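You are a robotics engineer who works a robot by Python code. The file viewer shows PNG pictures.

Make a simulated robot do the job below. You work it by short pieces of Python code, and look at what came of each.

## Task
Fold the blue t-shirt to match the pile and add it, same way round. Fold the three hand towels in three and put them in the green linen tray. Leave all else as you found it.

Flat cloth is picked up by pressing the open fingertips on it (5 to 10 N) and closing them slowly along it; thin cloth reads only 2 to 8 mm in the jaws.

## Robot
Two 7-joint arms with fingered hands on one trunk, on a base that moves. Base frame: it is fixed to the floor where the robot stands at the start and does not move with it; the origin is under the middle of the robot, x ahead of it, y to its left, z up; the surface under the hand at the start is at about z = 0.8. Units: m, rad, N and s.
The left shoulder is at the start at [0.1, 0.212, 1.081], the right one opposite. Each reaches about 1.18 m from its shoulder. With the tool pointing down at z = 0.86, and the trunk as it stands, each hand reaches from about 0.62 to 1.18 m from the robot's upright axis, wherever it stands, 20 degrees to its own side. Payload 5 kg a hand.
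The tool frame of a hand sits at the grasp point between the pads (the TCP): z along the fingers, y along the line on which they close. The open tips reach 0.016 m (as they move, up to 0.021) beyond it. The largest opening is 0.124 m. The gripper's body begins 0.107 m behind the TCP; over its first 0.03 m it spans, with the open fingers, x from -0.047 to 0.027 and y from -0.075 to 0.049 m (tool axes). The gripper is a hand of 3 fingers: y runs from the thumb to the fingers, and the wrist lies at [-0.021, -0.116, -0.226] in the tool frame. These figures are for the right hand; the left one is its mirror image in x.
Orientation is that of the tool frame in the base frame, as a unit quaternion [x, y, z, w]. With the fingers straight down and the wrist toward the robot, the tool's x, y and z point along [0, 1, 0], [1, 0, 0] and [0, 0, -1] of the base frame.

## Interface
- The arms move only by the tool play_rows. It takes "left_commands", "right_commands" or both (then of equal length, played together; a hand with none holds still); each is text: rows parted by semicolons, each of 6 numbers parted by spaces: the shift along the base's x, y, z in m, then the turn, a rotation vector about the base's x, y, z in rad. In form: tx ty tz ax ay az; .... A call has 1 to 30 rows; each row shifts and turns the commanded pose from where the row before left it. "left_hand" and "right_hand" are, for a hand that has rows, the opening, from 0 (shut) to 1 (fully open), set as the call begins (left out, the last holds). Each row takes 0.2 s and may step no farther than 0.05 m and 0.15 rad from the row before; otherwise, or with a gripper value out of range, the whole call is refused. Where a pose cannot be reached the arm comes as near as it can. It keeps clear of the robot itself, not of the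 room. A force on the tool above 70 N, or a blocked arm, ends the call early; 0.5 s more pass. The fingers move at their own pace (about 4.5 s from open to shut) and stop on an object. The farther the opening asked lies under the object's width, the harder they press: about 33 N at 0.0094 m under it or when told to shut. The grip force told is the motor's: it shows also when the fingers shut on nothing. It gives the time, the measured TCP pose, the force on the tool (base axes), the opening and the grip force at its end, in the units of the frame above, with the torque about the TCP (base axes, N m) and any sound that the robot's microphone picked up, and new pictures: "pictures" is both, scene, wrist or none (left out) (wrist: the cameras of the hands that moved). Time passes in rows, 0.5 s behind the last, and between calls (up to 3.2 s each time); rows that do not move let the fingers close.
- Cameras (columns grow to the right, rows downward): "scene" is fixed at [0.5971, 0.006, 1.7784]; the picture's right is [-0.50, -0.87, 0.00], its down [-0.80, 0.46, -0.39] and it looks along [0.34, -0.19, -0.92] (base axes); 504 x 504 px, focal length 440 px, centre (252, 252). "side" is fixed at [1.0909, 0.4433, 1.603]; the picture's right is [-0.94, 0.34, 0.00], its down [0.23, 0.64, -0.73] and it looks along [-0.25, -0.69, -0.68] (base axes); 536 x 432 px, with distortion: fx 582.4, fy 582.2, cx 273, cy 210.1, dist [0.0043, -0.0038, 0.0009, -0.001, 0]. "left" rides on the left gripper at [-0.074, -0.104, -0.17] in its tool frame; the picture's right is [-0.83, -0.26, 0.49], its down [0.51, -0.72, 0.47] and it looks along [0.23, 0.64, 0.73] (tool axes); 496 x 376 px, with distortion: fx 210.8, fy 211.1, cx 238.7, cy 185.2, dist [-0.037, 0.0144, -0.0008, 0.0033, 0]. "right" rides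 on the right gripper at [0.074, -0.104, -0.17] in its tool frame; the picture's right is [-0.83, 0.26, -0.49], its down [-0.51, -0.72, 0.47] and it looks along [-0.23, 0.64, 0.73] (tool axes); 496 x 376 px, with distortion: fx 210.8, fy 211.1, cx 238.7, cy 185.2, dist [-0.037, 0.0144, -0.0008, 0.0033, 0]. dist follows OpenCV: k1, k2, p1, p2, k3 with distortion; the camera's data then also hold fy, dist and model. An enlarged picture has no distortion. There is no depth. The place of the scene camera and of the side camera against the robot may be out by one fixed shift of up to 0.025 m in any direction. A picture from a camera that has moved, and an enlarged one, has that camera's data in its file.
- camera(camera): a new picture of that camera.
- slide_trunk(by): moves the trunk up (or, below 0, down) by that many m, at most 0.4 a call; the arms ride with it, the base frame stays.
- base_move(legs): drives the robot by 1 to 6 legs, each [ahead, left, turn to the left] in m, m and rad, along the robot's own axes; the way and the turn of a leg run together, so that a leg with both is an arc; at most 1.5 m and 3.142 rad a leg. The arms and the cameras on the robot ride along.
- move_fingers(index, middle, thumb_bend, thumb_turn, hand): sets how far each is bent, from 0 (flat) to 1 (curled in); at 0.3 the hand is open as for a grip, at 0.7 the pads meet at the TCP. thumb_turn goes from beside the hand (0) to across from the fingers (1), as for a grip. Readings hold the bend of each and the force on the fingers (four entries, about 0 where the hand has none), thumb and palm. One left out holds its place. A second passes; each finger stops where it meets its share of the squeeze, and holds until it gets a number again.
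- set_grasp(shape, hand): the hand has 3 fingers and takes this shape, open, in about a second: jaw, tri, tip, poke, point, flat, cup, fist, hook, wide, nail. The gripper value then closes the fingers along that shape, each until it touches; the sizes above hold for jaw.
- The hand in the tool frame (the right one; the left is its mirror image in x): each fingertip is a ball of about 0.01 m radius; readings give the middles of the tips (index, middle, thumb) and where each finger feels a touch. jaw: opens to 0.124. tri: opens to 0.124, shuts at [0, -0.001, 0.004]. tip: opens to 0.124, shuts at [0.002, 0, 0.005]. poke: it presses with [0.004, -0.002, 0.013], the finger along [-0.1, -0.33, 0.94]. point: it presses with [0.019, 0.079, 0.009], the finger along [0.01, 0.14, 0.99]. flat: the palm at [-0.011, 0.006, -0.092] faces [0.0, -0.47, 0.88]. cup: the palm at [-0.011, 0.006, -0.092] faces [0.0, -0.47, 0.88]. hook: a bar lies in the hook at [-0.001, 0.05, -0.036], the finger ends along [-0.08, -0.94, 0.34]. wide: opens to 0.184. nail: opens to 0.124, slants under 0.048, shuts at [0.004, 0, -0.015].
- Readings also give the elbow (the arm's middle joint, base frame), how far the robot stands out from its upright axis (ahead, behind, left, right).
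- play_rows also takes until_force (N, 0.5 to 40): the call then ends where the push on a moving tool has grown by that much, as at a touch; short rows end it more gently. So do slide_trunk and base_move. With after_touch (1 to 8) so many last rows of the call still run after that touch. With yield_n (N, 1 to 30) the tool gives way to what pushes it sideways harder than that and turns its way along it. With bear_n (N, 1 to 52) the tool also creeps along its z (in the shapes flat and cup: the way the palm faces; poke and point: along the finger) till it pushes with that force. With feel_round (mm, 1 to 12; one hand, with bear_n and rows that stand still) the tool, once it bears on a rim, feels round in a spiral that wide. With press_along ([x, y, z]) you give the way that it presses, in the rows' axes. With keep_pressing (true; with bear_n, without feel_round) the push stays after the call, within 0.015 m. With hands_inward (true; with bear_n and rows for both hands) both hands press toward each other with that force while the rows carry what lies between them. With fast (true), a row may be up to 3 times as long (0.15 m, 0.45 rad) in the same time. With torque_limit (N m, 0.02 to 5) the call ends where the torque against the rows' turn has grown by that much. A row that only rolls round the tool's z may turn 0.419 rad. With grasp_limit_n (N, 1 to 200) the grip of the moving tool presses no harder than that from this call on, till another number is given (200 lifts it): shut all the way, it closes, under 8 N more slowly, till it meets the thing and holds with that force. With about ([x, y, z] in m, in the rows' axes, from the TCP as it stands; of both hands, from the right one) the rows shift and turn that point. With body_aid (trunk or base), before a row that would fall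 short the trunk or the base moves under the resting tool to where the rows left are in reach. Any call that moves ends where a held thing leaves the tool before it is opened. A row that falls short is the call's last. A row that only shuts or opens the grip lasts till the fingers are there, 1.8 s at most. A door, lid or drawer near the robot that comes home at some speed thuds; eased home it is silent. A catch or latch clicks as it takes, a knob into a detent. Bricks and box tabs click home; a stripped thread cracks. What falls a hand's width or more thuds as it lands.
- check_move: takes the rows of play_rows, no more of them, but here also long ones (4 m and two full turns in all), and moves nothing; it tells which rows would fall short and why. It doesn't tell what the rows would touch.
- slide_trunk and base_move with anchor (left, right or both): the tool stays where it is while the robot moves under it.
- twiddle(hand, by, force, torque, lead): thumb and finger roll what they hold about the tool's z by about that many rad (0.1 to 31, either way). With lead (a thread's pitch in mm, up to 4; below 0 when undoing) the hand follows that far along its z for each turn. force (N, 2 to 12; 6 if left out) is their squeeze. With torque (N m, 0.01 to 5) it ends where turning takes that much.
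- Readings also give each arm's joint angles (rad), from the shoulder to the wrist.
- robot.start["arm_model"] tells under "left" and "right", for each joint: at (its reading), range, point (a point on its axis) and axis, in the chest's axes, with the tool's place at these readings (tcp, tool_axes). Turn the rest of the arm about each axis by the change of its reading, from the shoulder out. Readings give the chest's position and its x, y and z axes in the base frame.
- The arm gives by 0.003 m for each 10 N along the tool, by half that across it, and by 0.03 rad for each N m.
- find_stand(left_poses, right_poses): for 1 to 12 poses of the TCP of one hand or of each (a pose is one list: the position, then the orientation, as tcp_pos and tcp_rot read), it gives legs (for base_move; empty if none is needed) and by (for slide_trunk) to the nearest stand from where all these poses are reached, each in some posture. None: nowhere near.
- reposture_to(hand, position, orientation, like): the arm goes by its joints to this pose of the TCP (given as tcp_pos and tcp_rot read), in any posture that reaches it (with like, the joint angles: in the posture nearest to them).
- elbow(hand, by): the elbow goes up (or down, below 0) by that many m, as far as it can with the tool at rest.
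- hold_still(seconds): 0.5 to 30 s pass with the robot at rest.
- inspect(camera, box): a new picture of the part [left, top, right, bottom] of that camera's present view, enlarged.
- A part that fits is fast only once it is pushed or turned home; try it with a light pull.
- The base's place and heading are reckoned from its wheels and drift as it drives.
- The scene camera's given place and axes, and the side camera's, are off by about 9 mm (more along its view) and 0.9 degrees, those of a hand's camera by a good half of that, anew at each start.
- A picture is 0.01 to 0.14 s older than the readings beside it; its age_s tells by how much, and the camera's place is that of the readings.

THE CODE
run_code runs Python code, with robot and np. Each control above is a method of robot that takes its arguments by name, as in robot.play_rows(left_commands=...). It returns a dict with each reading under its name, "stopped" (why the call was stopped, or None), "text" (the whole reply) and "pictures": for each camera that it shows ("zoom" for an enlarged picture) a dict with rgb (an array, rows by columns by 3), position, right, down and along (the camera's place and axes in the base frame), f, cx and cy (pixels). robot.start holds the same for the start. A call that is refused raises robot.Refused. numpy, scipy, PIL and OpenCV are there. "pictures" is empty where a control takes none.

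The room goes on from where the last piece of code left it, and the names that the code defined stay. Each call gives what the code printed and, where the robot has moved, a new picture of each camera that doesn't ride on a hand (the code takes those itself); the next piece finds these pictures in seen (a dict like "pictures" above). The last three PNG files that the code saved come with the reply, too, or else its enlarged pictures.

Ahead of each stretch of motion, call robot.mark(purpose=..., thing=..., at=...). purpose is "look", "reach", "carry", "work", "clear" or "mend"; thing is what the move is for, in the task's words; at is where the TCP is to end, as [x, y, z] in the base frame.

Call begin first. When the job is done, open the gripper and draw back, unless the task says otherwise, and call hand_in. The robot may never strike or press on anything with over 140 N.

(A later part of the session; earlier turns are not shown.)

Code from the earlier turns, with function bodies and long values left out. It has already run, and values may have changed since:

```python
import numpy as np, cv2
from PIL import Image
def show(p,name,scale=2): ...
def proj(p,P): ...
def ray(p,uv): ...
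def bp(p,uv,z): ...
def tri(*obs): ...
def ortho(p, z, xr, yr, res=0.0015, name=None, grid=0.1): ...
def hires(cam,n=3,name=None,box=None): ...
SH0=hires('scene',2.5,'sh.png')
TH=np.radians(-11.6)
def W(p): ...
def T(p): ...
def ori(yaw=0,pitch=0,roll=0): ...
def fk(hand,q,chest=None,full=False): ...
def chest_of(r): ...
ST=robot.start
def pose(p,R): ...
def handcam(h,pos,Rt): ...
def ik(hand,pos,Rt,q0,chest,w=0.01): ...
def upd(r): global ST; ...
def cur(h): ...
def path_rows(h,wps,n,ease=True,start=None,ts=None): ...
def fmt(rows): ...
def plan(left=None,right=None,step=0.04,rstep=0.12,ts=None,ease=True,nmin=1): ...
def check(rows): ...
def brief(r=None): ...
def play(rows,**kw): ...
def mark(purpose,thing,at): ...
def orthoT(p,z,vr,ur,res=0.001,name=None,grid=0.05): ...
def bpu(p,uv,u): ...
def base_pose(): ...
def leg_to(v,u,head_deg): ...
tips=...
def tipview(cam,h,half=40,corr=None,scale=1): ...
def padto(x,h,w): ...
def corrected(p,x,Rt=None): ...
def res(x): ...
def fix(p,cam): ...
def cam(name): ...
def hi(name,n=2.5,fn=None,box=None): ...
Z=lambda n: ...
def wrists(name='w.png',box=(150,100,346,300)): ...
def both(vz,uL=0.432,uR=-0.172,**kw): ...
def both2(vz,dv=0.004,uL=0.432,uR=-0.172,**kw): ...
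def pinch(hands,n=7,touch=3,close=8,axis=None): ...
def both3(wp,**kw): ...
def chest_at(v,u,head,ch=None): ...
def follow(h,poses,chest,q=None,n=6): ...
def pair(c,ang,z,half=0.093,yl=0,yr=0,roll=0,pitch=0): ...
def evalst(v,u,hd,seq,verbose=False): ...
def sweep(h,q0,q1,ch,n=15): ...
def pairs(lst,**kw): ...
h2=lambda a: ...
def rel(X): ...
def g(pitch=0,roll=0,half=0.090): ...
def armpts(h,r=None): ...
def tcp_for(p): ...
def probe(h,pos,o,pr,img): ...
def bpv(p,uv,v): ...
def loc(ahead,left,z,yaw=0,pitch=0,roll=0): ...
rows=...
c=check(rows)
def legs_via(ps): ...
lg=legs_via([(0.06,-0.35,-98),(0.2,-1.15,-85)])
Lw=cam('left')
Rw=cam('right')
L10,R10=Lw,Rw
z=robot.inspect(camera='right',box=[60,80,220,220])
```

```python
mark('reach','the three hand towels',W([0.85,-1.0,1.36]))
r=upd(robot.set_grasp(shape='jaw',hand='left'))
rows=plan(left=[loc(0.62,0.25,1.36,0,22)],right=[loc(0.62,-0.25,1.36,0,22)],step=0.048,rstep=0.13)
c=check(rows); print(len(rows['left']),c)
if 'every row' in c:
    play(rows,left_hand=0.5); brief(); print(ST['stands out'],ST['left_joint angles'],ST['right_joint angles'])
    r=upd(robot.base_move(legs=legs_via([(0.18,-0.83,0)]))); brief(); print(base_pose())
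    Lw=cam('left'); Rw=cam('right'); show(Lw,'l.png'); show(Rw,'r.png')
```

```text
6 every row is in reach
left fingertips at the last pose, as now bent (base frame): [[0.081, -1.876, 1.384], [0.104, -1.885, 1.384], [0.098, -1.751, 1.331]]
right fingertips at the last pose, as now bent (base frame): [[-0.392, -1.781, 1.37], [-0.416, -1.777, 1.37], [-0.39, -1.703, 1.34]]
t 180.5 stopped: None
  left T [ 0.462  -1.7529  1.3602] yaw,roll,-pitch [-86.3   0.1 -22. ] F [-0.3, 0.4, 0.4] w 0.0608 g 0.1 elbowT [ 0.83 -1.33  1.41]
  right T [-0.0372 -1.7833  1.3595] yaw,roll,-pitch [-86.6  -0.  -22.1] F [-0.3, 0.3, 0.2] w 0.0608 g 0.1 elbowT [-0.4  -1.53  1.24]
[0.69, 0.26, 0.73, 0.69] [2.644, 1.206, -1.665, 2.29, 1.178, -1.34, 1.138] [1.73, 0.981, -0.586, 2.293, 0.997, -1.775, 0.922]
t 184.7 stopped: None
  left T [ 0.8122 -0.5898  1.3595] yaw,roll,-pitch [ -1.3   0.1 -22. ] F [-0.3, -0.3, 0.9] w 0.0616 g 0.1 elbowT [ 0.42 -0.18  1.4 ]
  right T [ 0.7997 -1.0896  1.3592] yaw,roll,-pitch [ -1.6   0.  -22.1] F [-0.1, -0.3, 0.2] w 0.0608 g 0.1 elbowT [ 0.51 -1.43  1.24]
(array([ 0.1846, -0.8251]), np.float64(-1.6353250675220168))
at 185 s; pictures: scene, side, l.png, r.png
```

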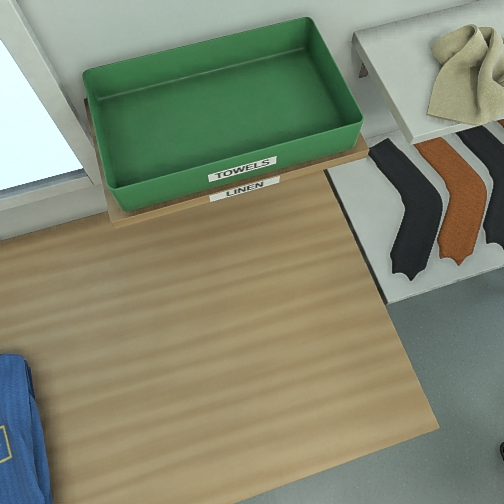

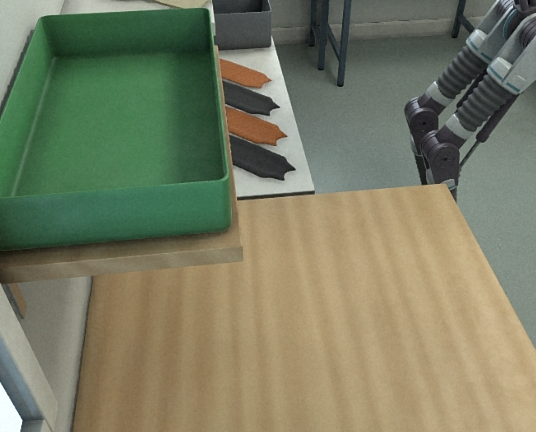

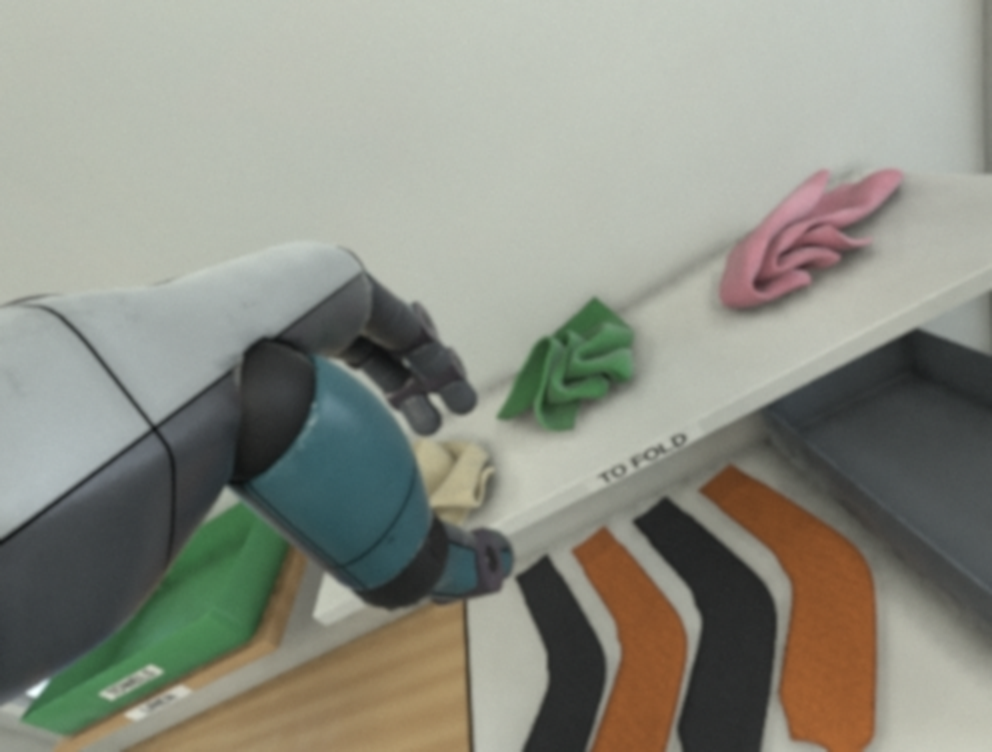

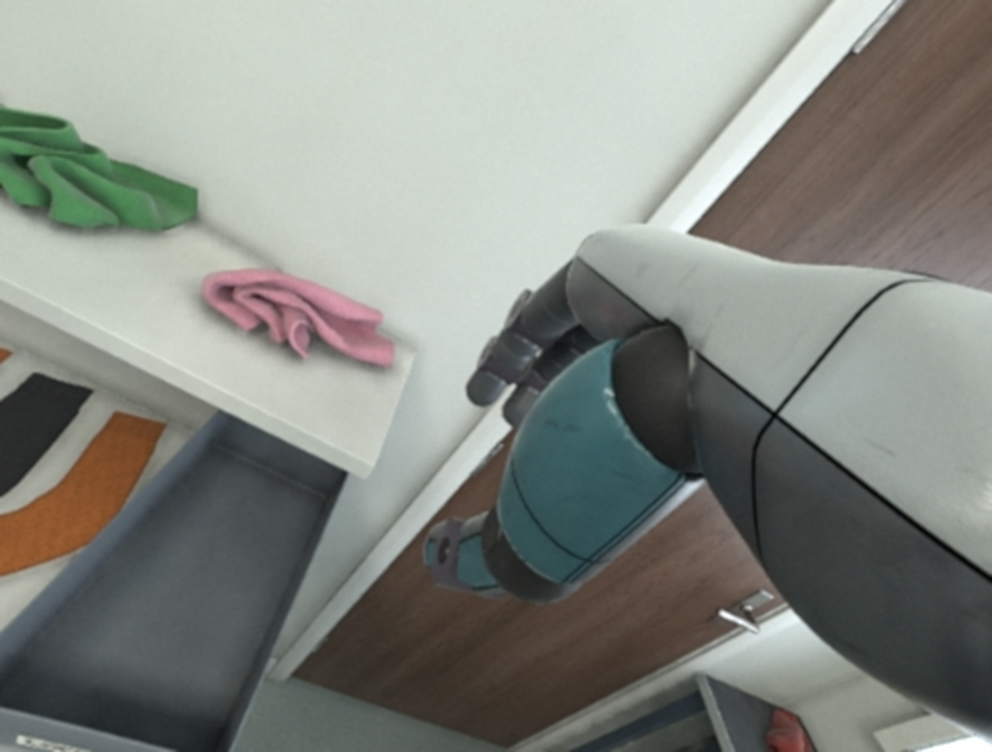

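```python
L11,R11=Lw,Rw
def zoom(c,box,name=None,k=2):
    z=fix(robot.inspect(camera=c,box=list(box))['pictures']['zoom'],c)
    if name: show(z,name,k)
    return z
Lp=zoom('left',(350,72,460,165),'z1.png',2.2); Rp=zoom('right',(92,115,208,200),'z2.png',2.2)
Lg=zoom('left',(235,135,335,225)); Rg=zoom('right',(0,40,110,125))
Image.fromarray(np.hstack([Lg['rgb'],Rg['rgb']])).resize((1587,602),Image.LANCZOS).save('z3.png')
print(T(bp(R11,h2((371,470)),1.163)),T(bp(R11,h2((417,348)),1.163)),T(bp(L11,h2((315,618)),1.163)),T(bp(L11,h2((990,263)),1.163)),T(bp(R11,h2((0,278)),1.163)))
```

```text
[ 0.9534 -1.0816  1.163 ] [ 1.2249 -1.0859  1.163 ] [ 0.9565 -0.2505  1.163 ] [ 0.9586 -0.979   1.163 ] [ 0.961 -0.732  1.163]
at 185 s; pictures: z1.png, z2.png, z3.png
```

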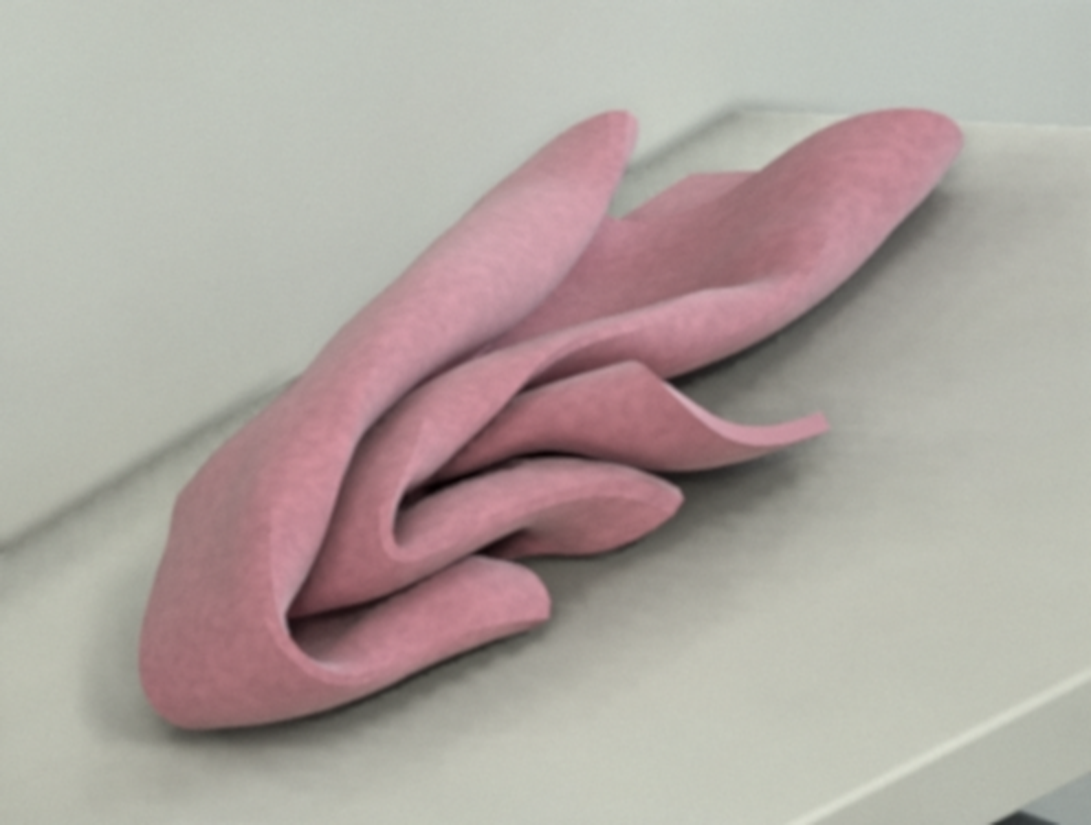

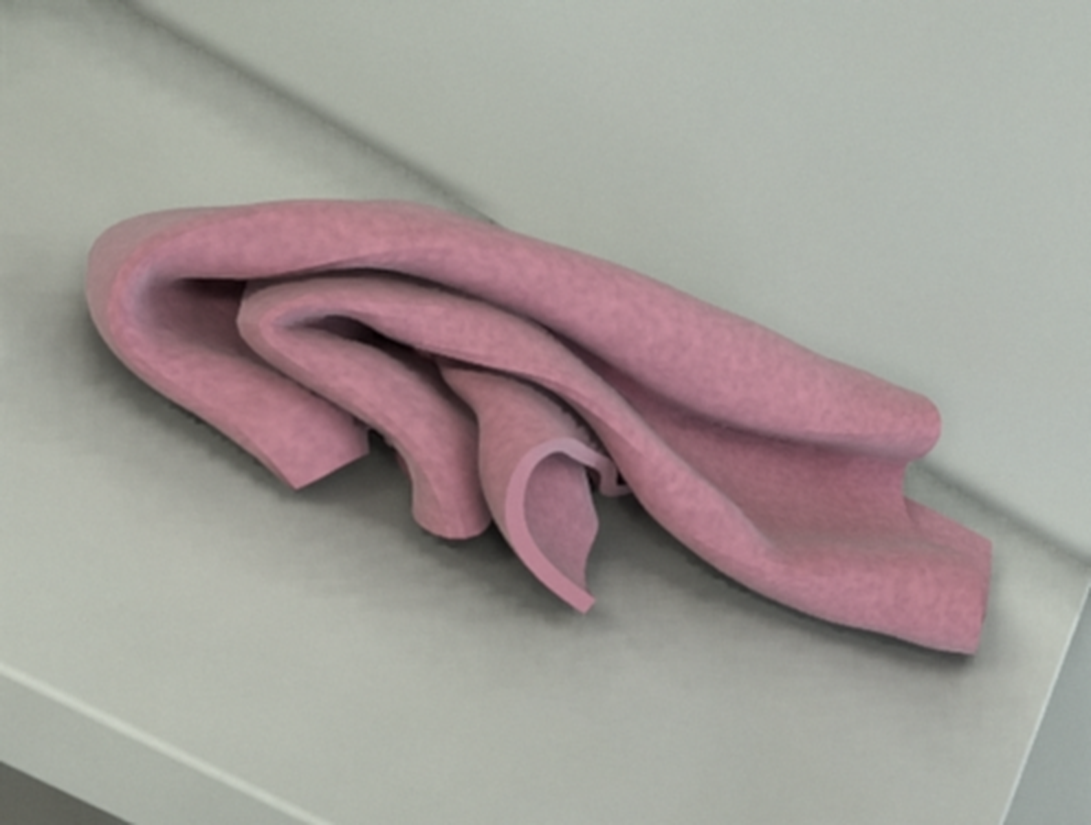

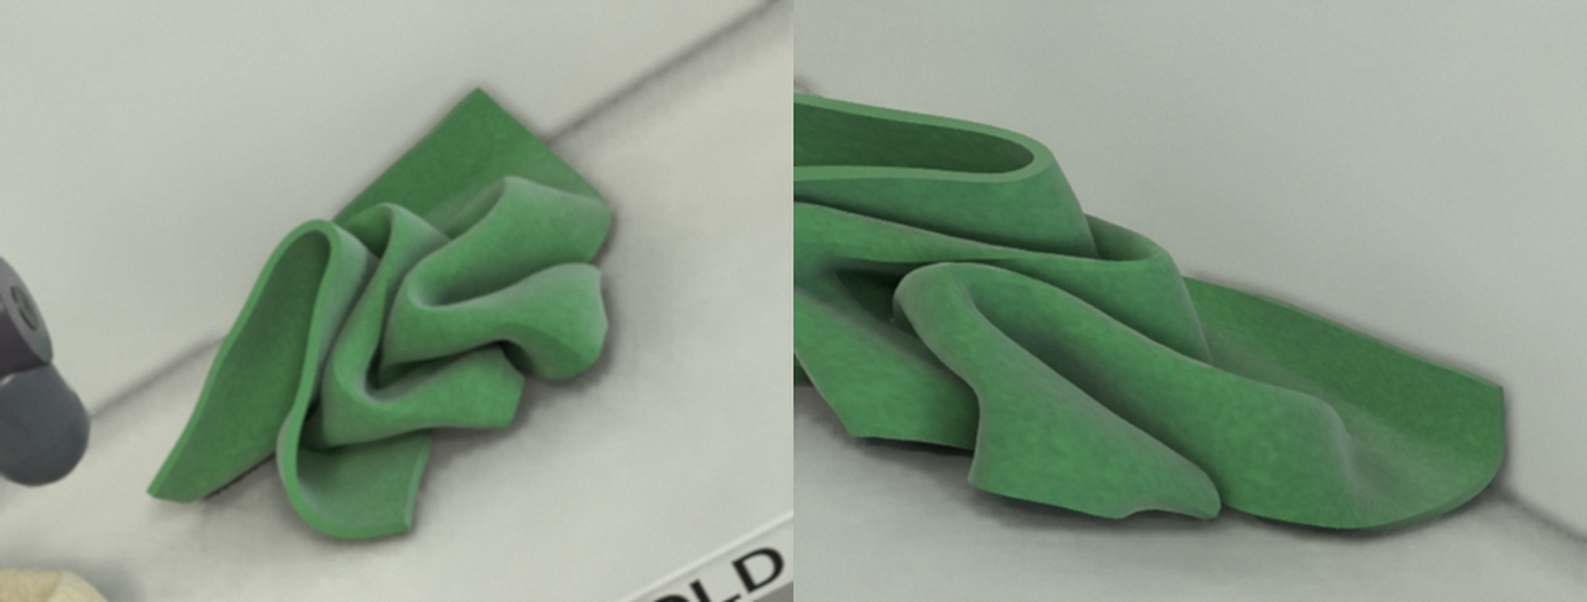

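```python
k=2.2
for nm,a,b in(('tip',(828,425),(590,606)),('arc top',(637,362),(560,440)),('lobe2',(683,497),(455,538)),('lobe1',(549,615),(298,489)),('back top',(625,112),(935,415)),('right lobe',(962,135),(977,650)),('inner',(398,545),(270,325))):
    X,e=tri((Lp,np.array(a)/k),(Rp,np.array(b)/k)); print(nm,T(X),e)
k=1.6
for nm,a,b in(('back corner',(479,89),(1502-794,387)),('loop top',(320,225),(1040-794,150)),('lobe',(600,265),(1217-794,490))):
    X,e=tri((Lg,np.array(a)/k),(Rg,np.array(b)/k)); print(nm,T(X),e)
for uv in((150,490),(408,527),(430,437),(300,490)): print(uv,T(bp(Lg,np.array(uv)/k,1.168)))
a=orthoT(Lp,1.175,(0.98,1.25),(-1.12,-0.82),res=0.0005); b=orthoT(Rp,1.175,(0.98,1.25),(-1.12,-0.82),res=0.0005)
Image.fromarray(np.hstack([a,b])).save('o1.png')
```

```text
tip [ 1.0481 -0.9671  1.1751] [0.0033, 0.0033]
arc top [ 1.0621 -0.9422  1.2048] [0.0024, 0.0024]
lobe2 [ 1.0447 -0.9338  1.1783] [0.0018, 0.0018]
lobe1 [ 1.0413 -0.8993  1.1712] [0.0024, 0.0024]
back top [ 1.1537 -1.0142  1.2136] [0.0041, 0.0041]
right lobe [ 1.113  -1.0571  1.1791] [0.002, 0.002]
inner [ 1.0504 -0.8784  1.2019] [0.0019, 0.0019]
back corner [ 1.2129 -0.7296  1.2025] [0.0038, 0.0038]
loop top [ 1.1167 -0.6467  1.2373] [0.0034, 0.0034]
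lobe [ 1.0919 -0.7225  1.1791] [0.0047, 0.0047]
(150, 490) [ 1.122  -0.5313  1.168 ]
(408, 527) [ 1.0244 -0.6203  1.168 ]
(430, 437) [ 1.0608 -0.6407  1.168 ]
(300, 490) [ 1.0717 -0.5901  1.168 ]
at 185 s; pictures: o1.png
```

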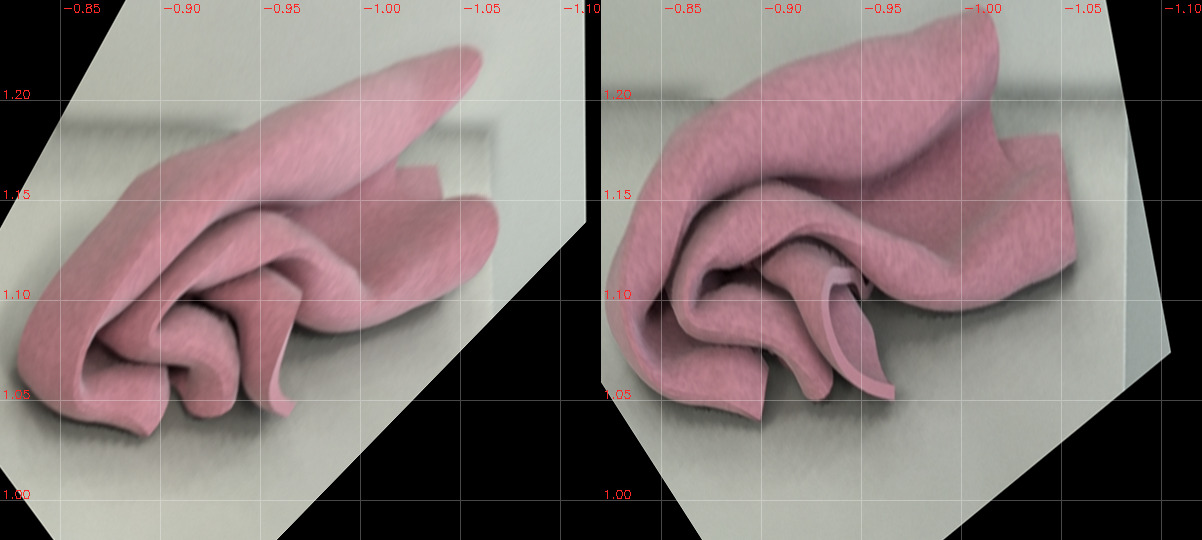

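```python
Sx=fix(SH0,'scene')
P=[T(bp(Sx,uv,z)) for uv,z in(((1068,287),1.168),((1085,205),1.172),((1107,163),1.19),((1160,118),1.23),((1193,80),1.255),((1185,62),1.255),((1150,72),1.24),((1078,120),1.2))]
print(np.array(P),np.linalg.norm(np.diff(P,axis=0),axis=1).sum())
a=zoom('scene',(420,20,504,130)); b=zoom('left',(240,140,330,220)); c=zoom('left',(300,230,450,376)); d=zoom('right',(0,330,80,376))
Image.fromarray(np.vstack([np.hstack([padto(a['rgb'],504,504),padto(b['rgb'],504,504)]),np.hstack([padto(c['rgb'],376,504),padto(d['rgb'],376,504)])])).resize((1411,1232),Image.LANCZOS).save('t.png')
```

```text
[[ 0.9752 -0.3026  1.168 ]
 [ 1.0335 -0.3441  1.172 ]
 [ 1.0492 -0.3617  1.19  ]
 [ 1.0413 -0.3792  1.23  ]
 [ 1.0427 -0.3915  1.255 ]
 [ 1.0586 -0.3947  1.255 ]
 [ 1.0716 -0.3837  1.24  ]
 [ 1.0832 -0.3529  1.2   ]] 0.26427305911687143
at 185 s; pictures: t.png
```

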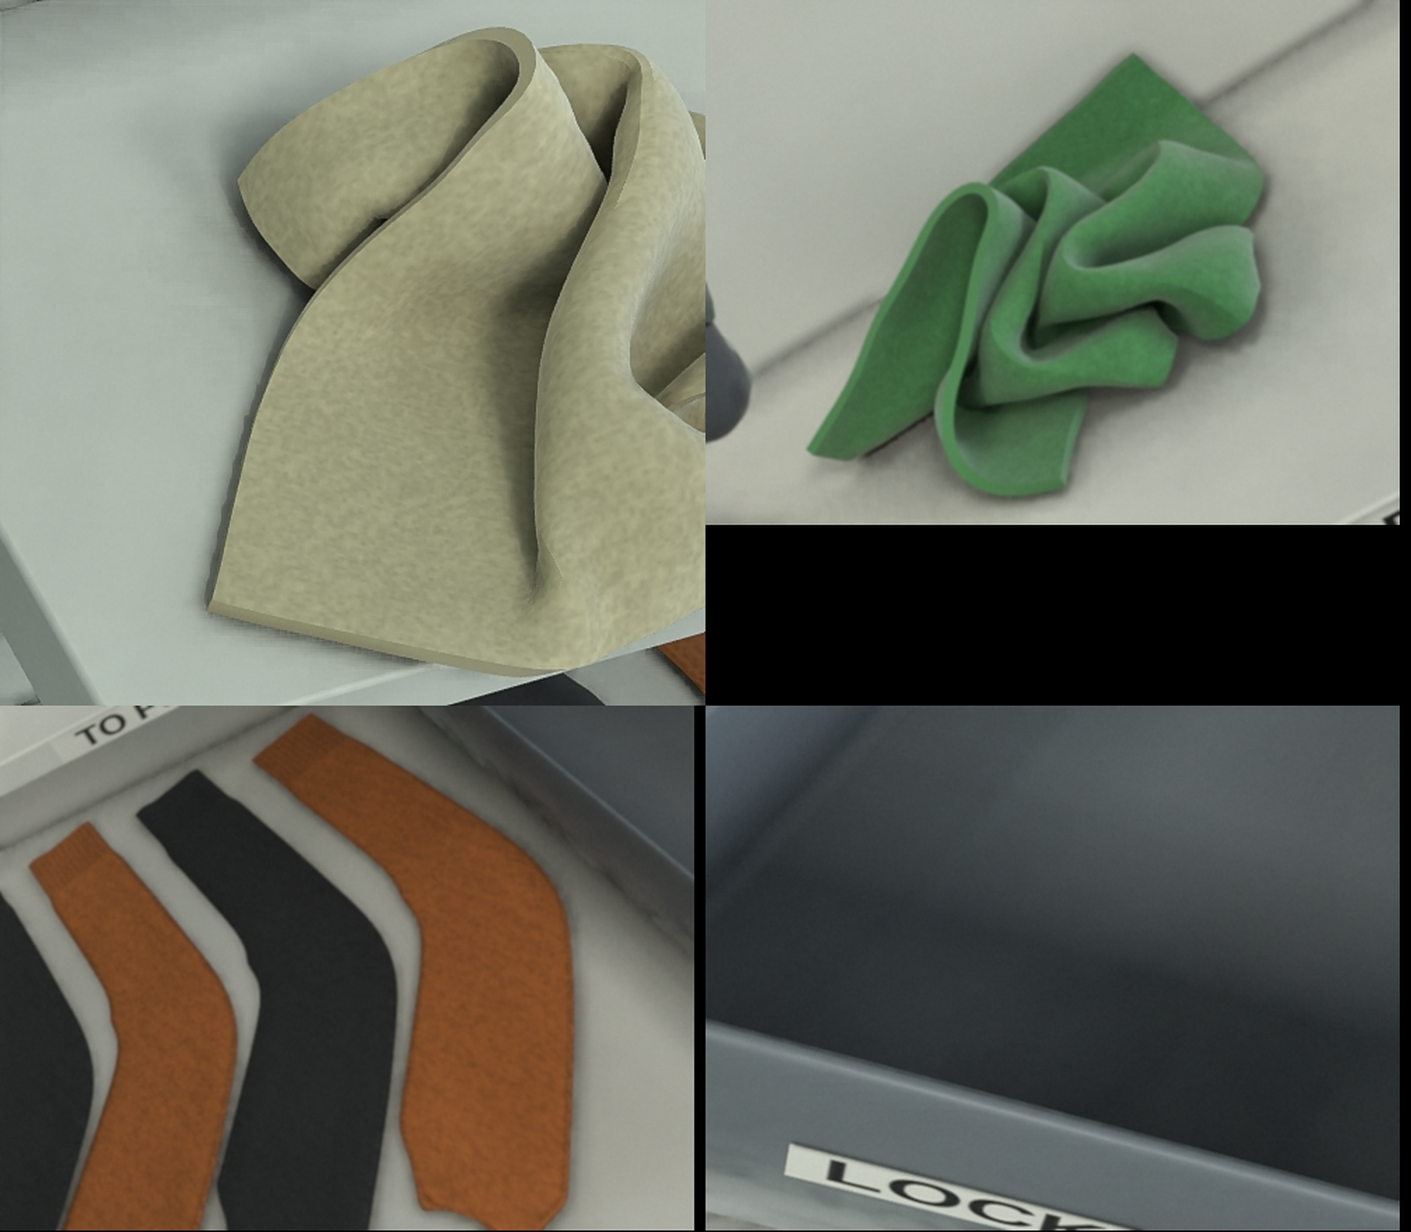

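```python
mark('reach','the pink hand towel',W([1.052,-0.968,1.186]))
rows=plan(right=[(W([1.0,-0.985,1.30]),ori(0,14)),(W([1.046,-0.972,1.235]),ori(0,10))],step=0.04); c=check(rows); print(c)
if 'every row' in c:
    play(rows,right_hand=0.37); brief()
    Rp2=zoom('right',(130,120,330,300),'z1.png',2.2); Lp2=zoom('left',(350,60,470,165),'z2.png',2.2)
```

```text
every row is in reach
right fingertips at the last pose, as now bent (base frame): [[0.871, -1.161, 1.238], [0.866, -1.186, 1.238], [0.789, -1.154, 1.224]]
t 187.5 stopped: None
  left T [ 0.8111 -0.5887  1.3598] yaw,roll,-pitch [ -1.3   0.1 -22. ] F [-0.1, -0.4, 0.5] w 0.0616 g 0.1 elbowT [ 0.42 -0.18  1.4 ]
  right T [ 1.0449 -0.9712  1.2352] yaw,roll,-pitch [ -0.1  -0.1 -10.1] F [-0.2, -0.3, 0.7] w 0.0433 g 0.0 elbowT [ 0.65 -1.28  1.21]
at 188 s; pictures: scene, side, z1.png, z2.png
```

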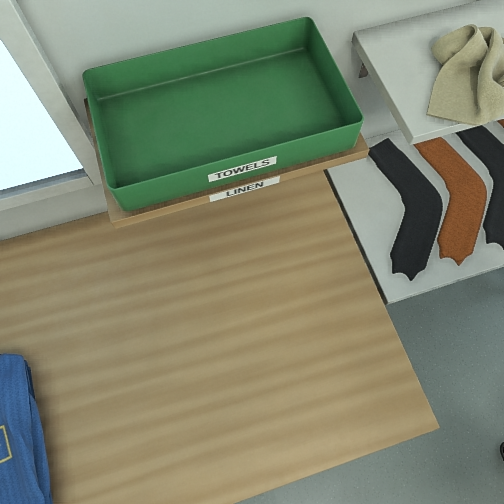

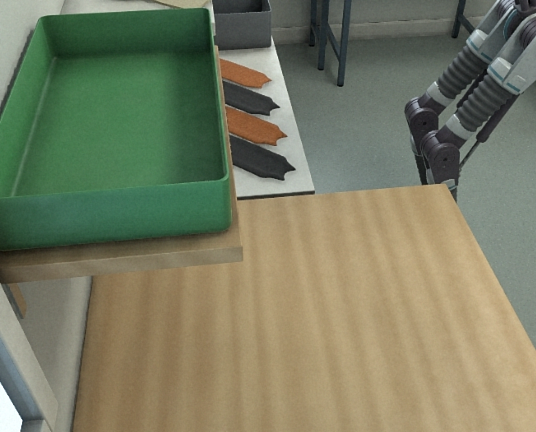

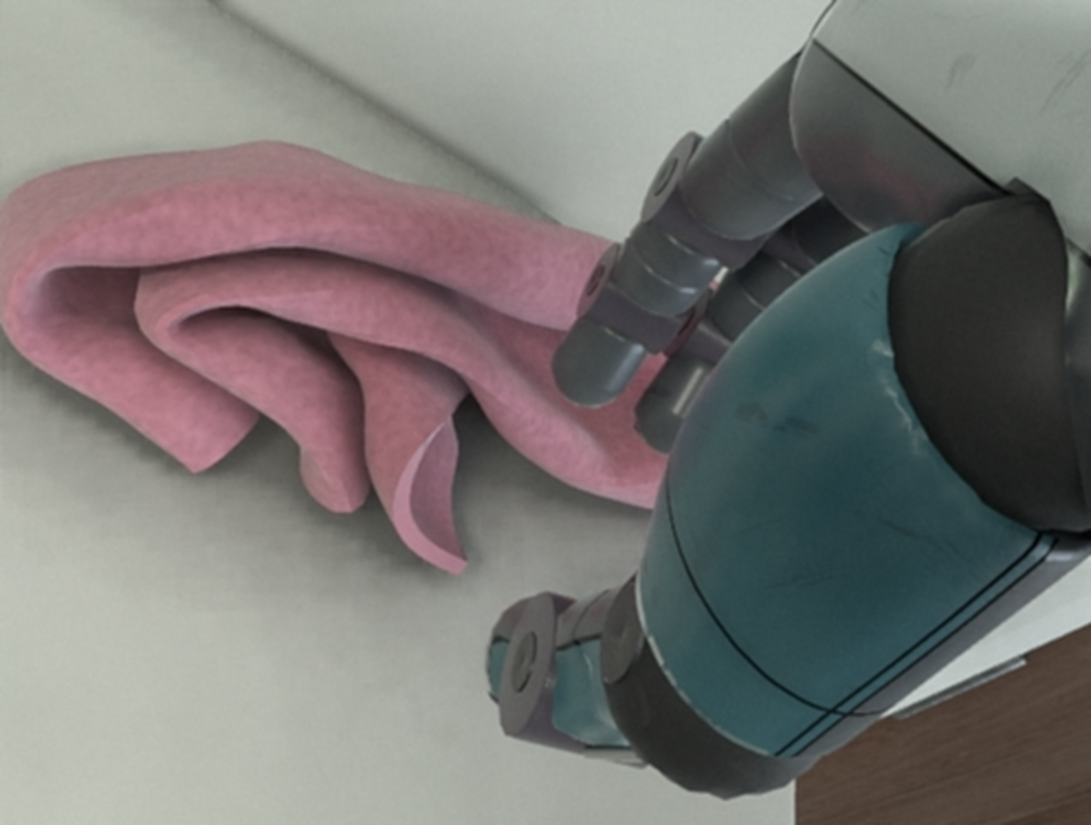

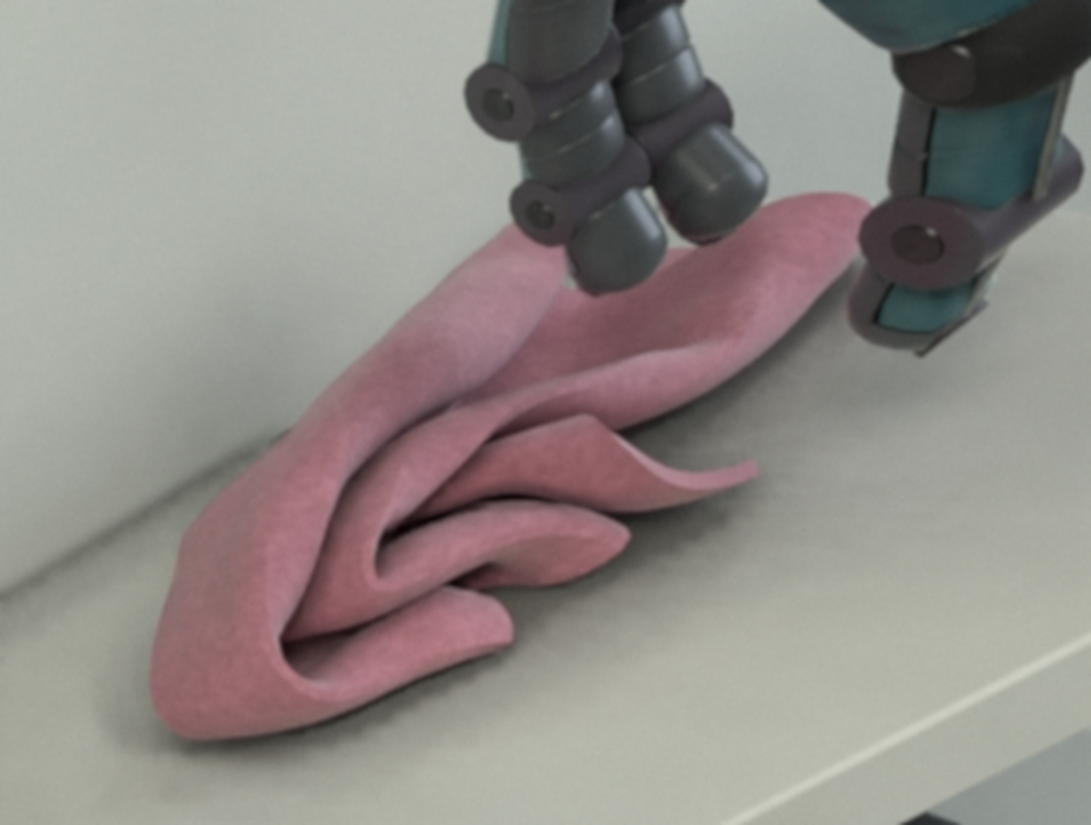

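```python
k=2.2
for nm,a,b in(('tip',(755,470),(462,570)),('arch',(590,417),(450,415)),('lobe2',(630,538),(345,511))):
    X,e=tri((Lp2,np.array(a)/k),(Rp2,np.array(b)/k)); print(nm,T(X),e)
X,e=tri((Rp,np.array((590,606))/k),(Rp2,np.array((462,570))/k)); print('tip RR',T(X),e)
rows=plan(right=[(W([1.054,-0.955,1.20]),ori(-12,10)),(W([1.054,-0.953,1.186]),ori(-12,10))],step=0.012)
play(rows,until_force=4); brief(); print(T(tips('right')))
a=zoom('right',(130,120,330,300)); b=zoom('left',(350,60,470,165))
Image.fromarray(np.hstack([a['rgb'],b['rgb']])).resize((1587,602),Image.LANCZOS).save('w.png')
```

```text
tip [ 1.0527 -0.9681  1.1704] [0.0027, 0.0027]
arch [ 1.0682 -0.9429  1.2014] [0.0043, 0.0043]
lobe2 [ 1.048  -0.9328  1.1758] [0.0035, 0.0035]
tip RR [ 1.0532 -0.9661  1.1745] [0.001, 0.001]
STOPPED stopped in row 8 (right hand): the force on the tool changed by as much as was asked; the commanded pose now lies on the row's line, as far along as the tool got
t 190.7 stopped: stopped in row 8 (right hand): the force on the tool changed by as much as was asked; the commanded pose now lies on the row's line, as far along as the tool got
  left T [ 0.8114 -0.5887  1.3594] yaw,roll,-pitch [ -1.3   0.1 -22. ] F [-0.3, -0.7, 0.5] w 0.0616 g 0.0 elbowT [ 0.42 -0.18  1.41]
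  right T [ 1.0545 -0.9529  1.1892] yaw,roll,-pitch [-11.9   0.2 -10.2] F [-0.1, 0.0, 0.6] w 0.0448 g 0.0 elbowT [ 0.66 -1.25  1.19]
[[ 1.0879 -0.9507  1.1896]
 [ 1.0842 -0.9753  1.1902]
 [ 1.0223 -0.9455  1.1789]]
at 191 s; pictures: scene, side, w.png
```

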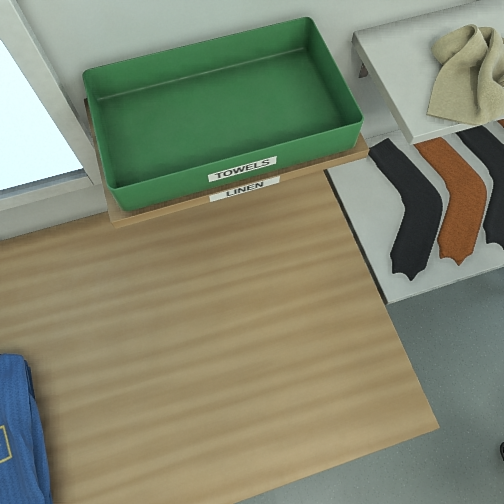

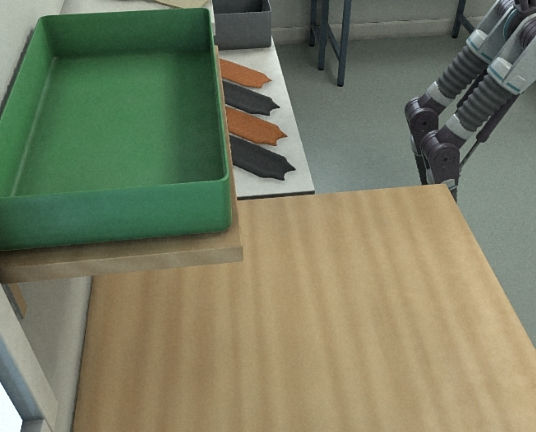

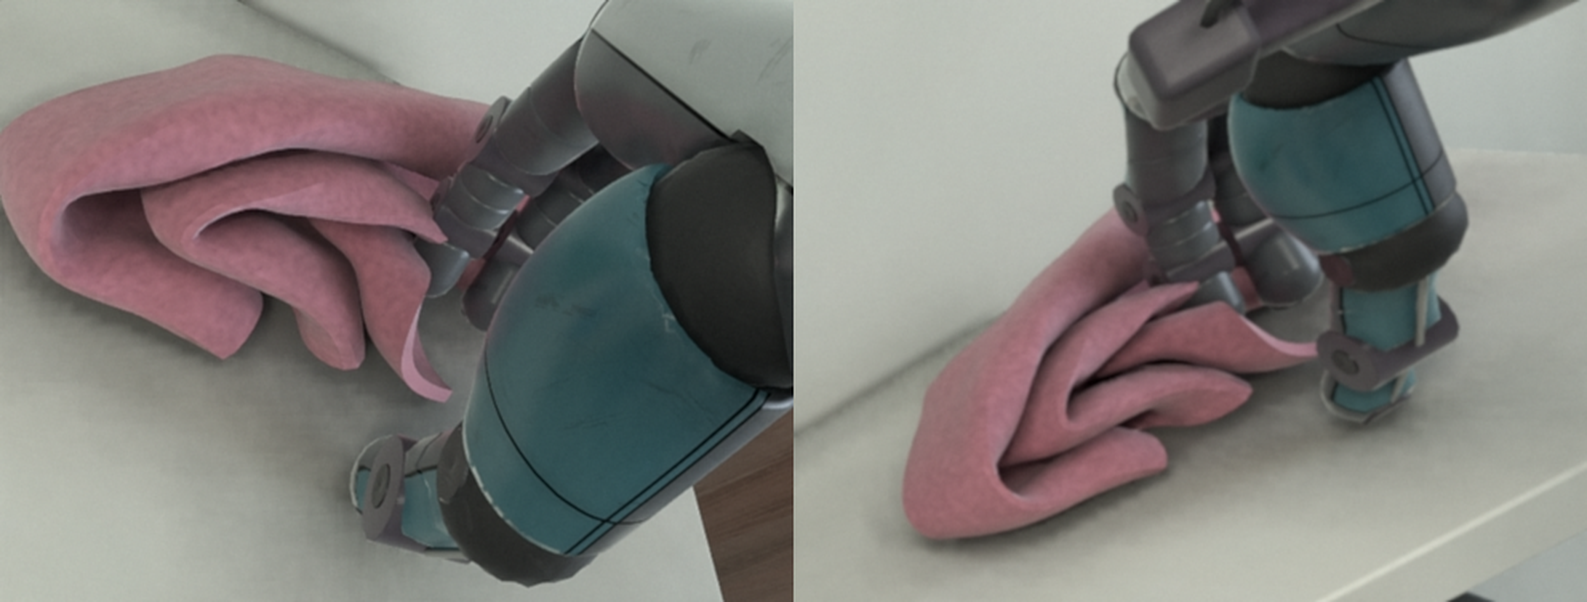

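```python
mark('carry','the pink hand towel',W([1.0,-0.96,1.27]))
play({'right':Z(5)},right_hand=0); brief(); print(ST['right_fingertips'],ST['right_finger forces'])
a=zoom('right',(130,120,330,300)); b=zoom('left',(350,60,470,165))
play(plan(right=[(W([1.03,-0.955,1.225]),ori(-12,10)),(W([0.98,-0.955,1.27]),ori(-10,12))],step=0.02)); brief()
c=zoom('right',(100,100,400,340)); d=zoom('left',(330,30,496,175))
Image.fromarray(np.vstack([np.hstack([a['rgb'],b['rgb']]),np.hstack([c['rgb'],d['rgb']])])).resize((1488,1128),Image.LANCZOS).save('w.png')
```

```text
t 193.3 stopped: None
  left T [ 0.8111 -0.5886  1.3596] yaw,roll,-pitch [ -1.3   0.1 -22. ] F [-0.5, -0.6, 0.7] w 0.0616 g 0.0 elbowT [ 0.42 -0.18  1.41]
  right T [ 1.0544 -0.953   1.1892] yaw,roll,-pitch [-11.9   0.2 -10.2] F [-0.3, 0.0, 0.1] w 0.0 g 3.1 elbowT [ 0.66 -1.25  1.19]
[[0.0089, 0.0064, 0.0044], [-0.0162, 0.0045, 0.004], [0.0005, -0.0092, 0.0033]] [0.0, 0.0, 0.0, 0.0, 0.0, 0.1]
t 195.4 stopped: None
  left T [ 0.8112 -0.5886  1.3595] yaw,roll,-pitch [ -1.3   0.1 -22. ] F [-0.5, -0.5, 0.9] w 0.0616 g 0.0 elbowT [ 0.42 -0.18  1.41]
  right T [ 0.9797 -0.9546  1.2705] yaw,roll,-pitch [-10.   -0.  -11.7] F [0.0, -0.4, -0.1] w 0.0 g 3.3 elbowT [ 0.65 -1.28  1.22]
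at 195 s; pictures: scene, side, w.png
```

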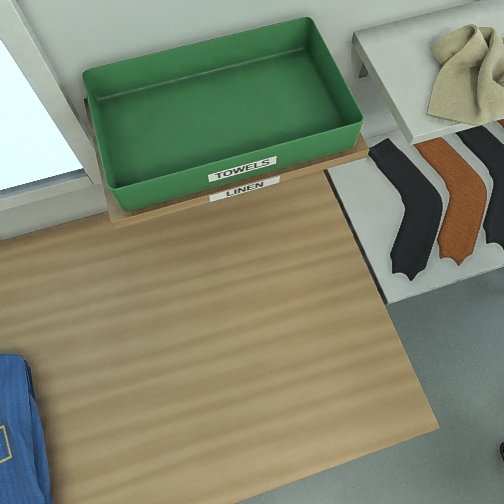

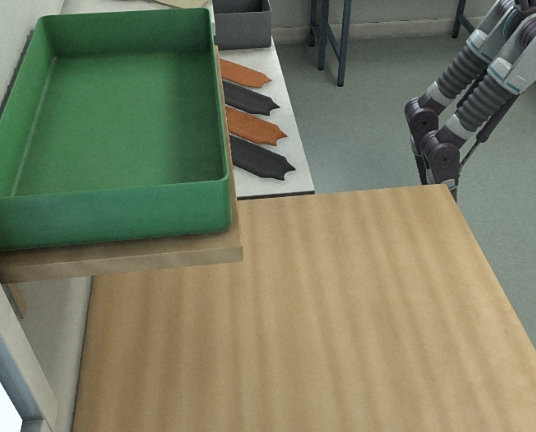

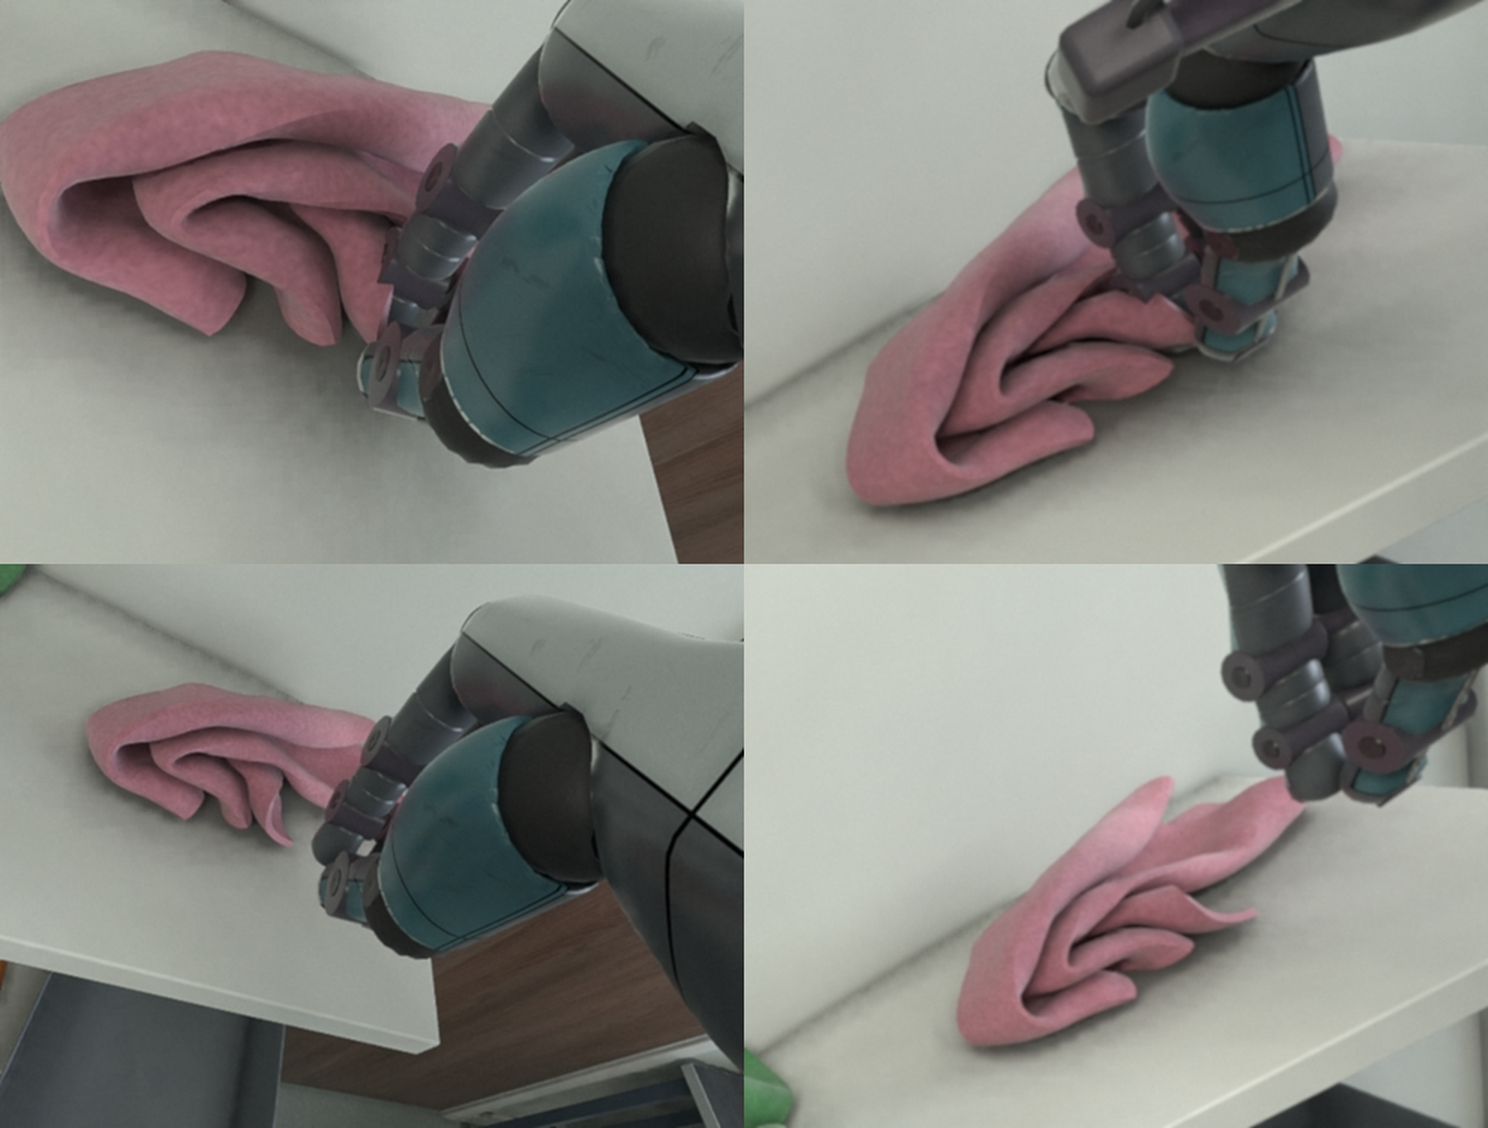

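```python
Lp3=zoom('left',(350,72,460,165))
def warp_to(src,dst,z=1.185):
    H,Wd=dst['rgb'].shape[:2]; U,V=np.meshgrid(np.arange(Wd),np.arange(H))
    d=((U-dst['cx'])/dst['f'])[...,None]*dst['right']+((V-dst['cy'])/dst['f'])[...,None]*dst['down']+dst['along']
    P=dst['position']+d*((z-dst['position'][2])/d[...,2])[...,None]
    uv=np.nan_to_num(proj(src,P)).astype(np.float32); return cv2.remap(src['rgb'],uv[...,0],uv[...,1],cv2.INTER_CUBIC)
a=warp_to(Lp,Lp3); b=Lp3['rgb']
ga=cv2.cvtColor(a,cv2.COLOR_RGB2GRAY).astype(np.float32); gb=cv2.cvtColor(b,cv2.COLOR_RGB2GRAY).astype(np.float32)
M=np.eye(2,3,dtype=np.float32); mask=np.zeros(ga.shape,np.uint8); mask[120:340,50:260]=1
_,M=cv2.findTransformECC(gb,ga,M,cv2.MOTION_TRANSLATION,(3,100,1e-5),mask,5); print(M)
a=cv2.warpAffine(a,M,(a.shape[1],a.shape[0]),flags=cv2.INTER_CUBIC+cv2.WARP_INVERSE_MAP)
df=np.clip(128+3*(a.astype(int)-b.astype(int)),0,255).astype(np.uint8)
Image.fromarray(np.hstack([a,b,df])).save('t.png')
print(ST['text'])
```

```text
[[ 1.      0.     -0.2101]
 [ 0.      1.     -0.216 ]]
time_s: 195.4
left_tcp_pos: [0.6763, -0.7397, 1.3595]
left_tcp_rot: [0.768, 0.612, 0.12, 0.149]
left_ft_force: [-0.5, -0.5, 0.9]
left_torque: [0.09, 0.07, 0.09]
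left_grip_width: 0.0616
left_grasp_force: 0.0
left_shape: jaw
left_bend: [0.5, 0.5, 0.5, 1.0]
left_finger forces: [0.0, 0.0, 0.1, 0.0, 0.0, 0.0]
left_fingertips: [[-0.0096, 0.0404, 0.0053], [0.0167, 0.0404, 0.0047], [-0.0002, -0.0424, 0.0034]]
left_joint angles: [2.644, 1.208, -1.667, 2.292, 1.178, -1.342, 1.138]
left_elbow: [0.3771, -0.2659, 1.4051]
right_tcp_pos: [0.7677, -1.1321, 1.2705]
right_tcp_rot: [0.823, 0.559, 0.057, 0.084]
right_ft_force: [0.0, -0.4, -0.1]
right_torque: [0.06, -0.01, 0.05]
right_grip_width: 0.0
right_grasp_force: 3.3
right_shape: jaw
right_bend: [0.71, 0.71, 0.7, 1.0]
right_finger forces: [0.0, 0.0, 0.0, 0.0, 0.0, 0.0]
right_fingertips: [[0.0089, 0.0064, 0.0044], [-0.0162, 0.0045, 0.004], [-0.0012, -0.0087, 0.0033]]
right_joint angles: [1.777, 0.548, -0.89, 1.834, 0.682, -1.82, 0.99]
right_elbow: [0.381, -1.3799, 1.2209]
right joints allow a turn about the tool's z of: [2.094, -3.84]
trunk travel left (down, up): [-0.473, 0.09]
robot x, y, heading: [0.0148, -0.8451, -0.229]
stands out: [0.85, 0.26, 0.73, 0.53]
chest position: [0.055, -0.8542, 1.2897]
chest axes: [[0.8949, -0.2088, -0.3945], [0.2272, 0.9738, 0.0], [0.3842, -0.0896, 0.9189]]
at 195 s; pictures: t.png
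```

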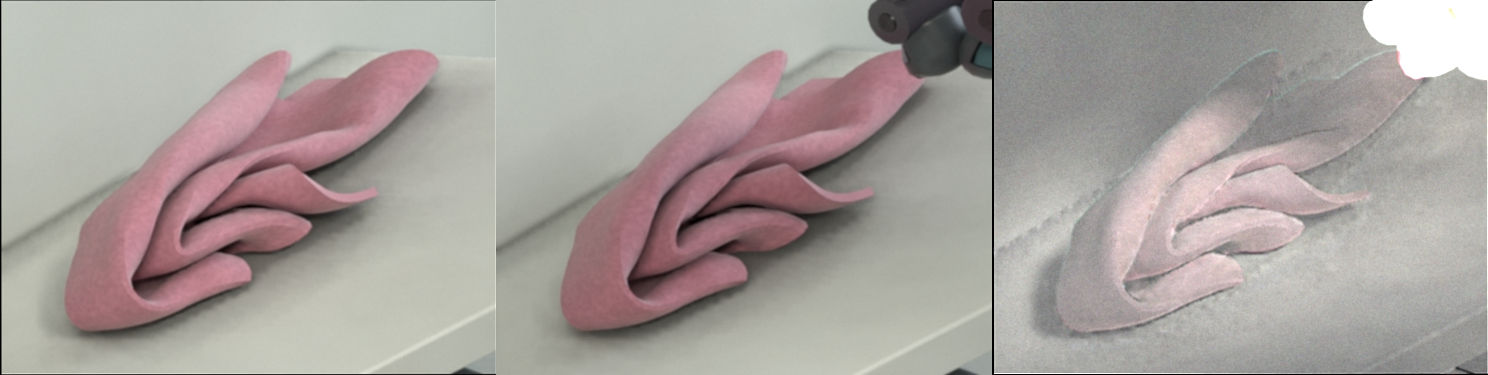

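```python
rows=plan(left=[loc(0.62,0.27,1.12,15,15)],right=[loc(0.68,-0.2,1.27,0,14),loc(0.62,-0.25,1.12,0,15)],step=0.048,rstep=0.13)
c=check(rows); print(len(rows['left']),c)
if 'every row' in c:
    mark('look','the three hand towels',W([0.05,-0.1,1.12]))
    play(rows,right_hand=0.5); brief()
    r=upd(robot.base_move(legs=legs_via([(-0.02,-0.80,80)]))); brief(); print(base_pose())
    Lw=cam('left'); Rw=cam('right'); show(Lw,'l.png'); show(Rw,'r.png')
```

```text
11 every row is in reach
left fingertips at the last pose, as now bent (base frame): [[0.721, -0.731, 1.126], [0.719, -0.706, 1.126], [0.64, -0.725, 1.107]]
right fingertips at the last pose, as now bent (base frame): [[0.571, -1.224, 1.116], [0.563, -1.247, 1.117], [0.554, -1.23, 1.114]]
t 198.1 stopped: None
  left T [ 0.8108 -0.5717  1.1202] yaw,roll,-pitch [ 13.6   0.1 -15.1] F [-0.5, -0.4, 0.9] w 0.0616 g 0.0 elbowT [ 0.46 -0.19  1.35]
  right T [ 0.7973 -1.092   1.12  ] yaw,roll,-pitch [ -1.4  -0.1 -15.1] F [-0.2, -0.1, 0.3] w 0.0604 g 0.0 elbowT [ 0.41 -1.47  1.16]
t 202.2 stopped: None
  left T [-0.1805 -0.1413  1.1199] yaw,roll,-pitch [ 95.5   0.1 -15. ] F [0.7, -0.5, 0.2] w 0.0616 g 0.1 elbowT [-0.61 -0.43  1.35]
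  right T [ 0.3323 -0.2282  1.1194] yaw,roll,-pitch [ 80.3  -0.  -14.9] F [0.0, -0.2, 0.0] w 0.0604 g 0.0 elbowT [ 0.65 -0.66  1.16]
(array([-0.0184, -0.7997]), np.float64(80.12575229764646))
at 202 s; pictures: scene, side, l.png, r.png
```

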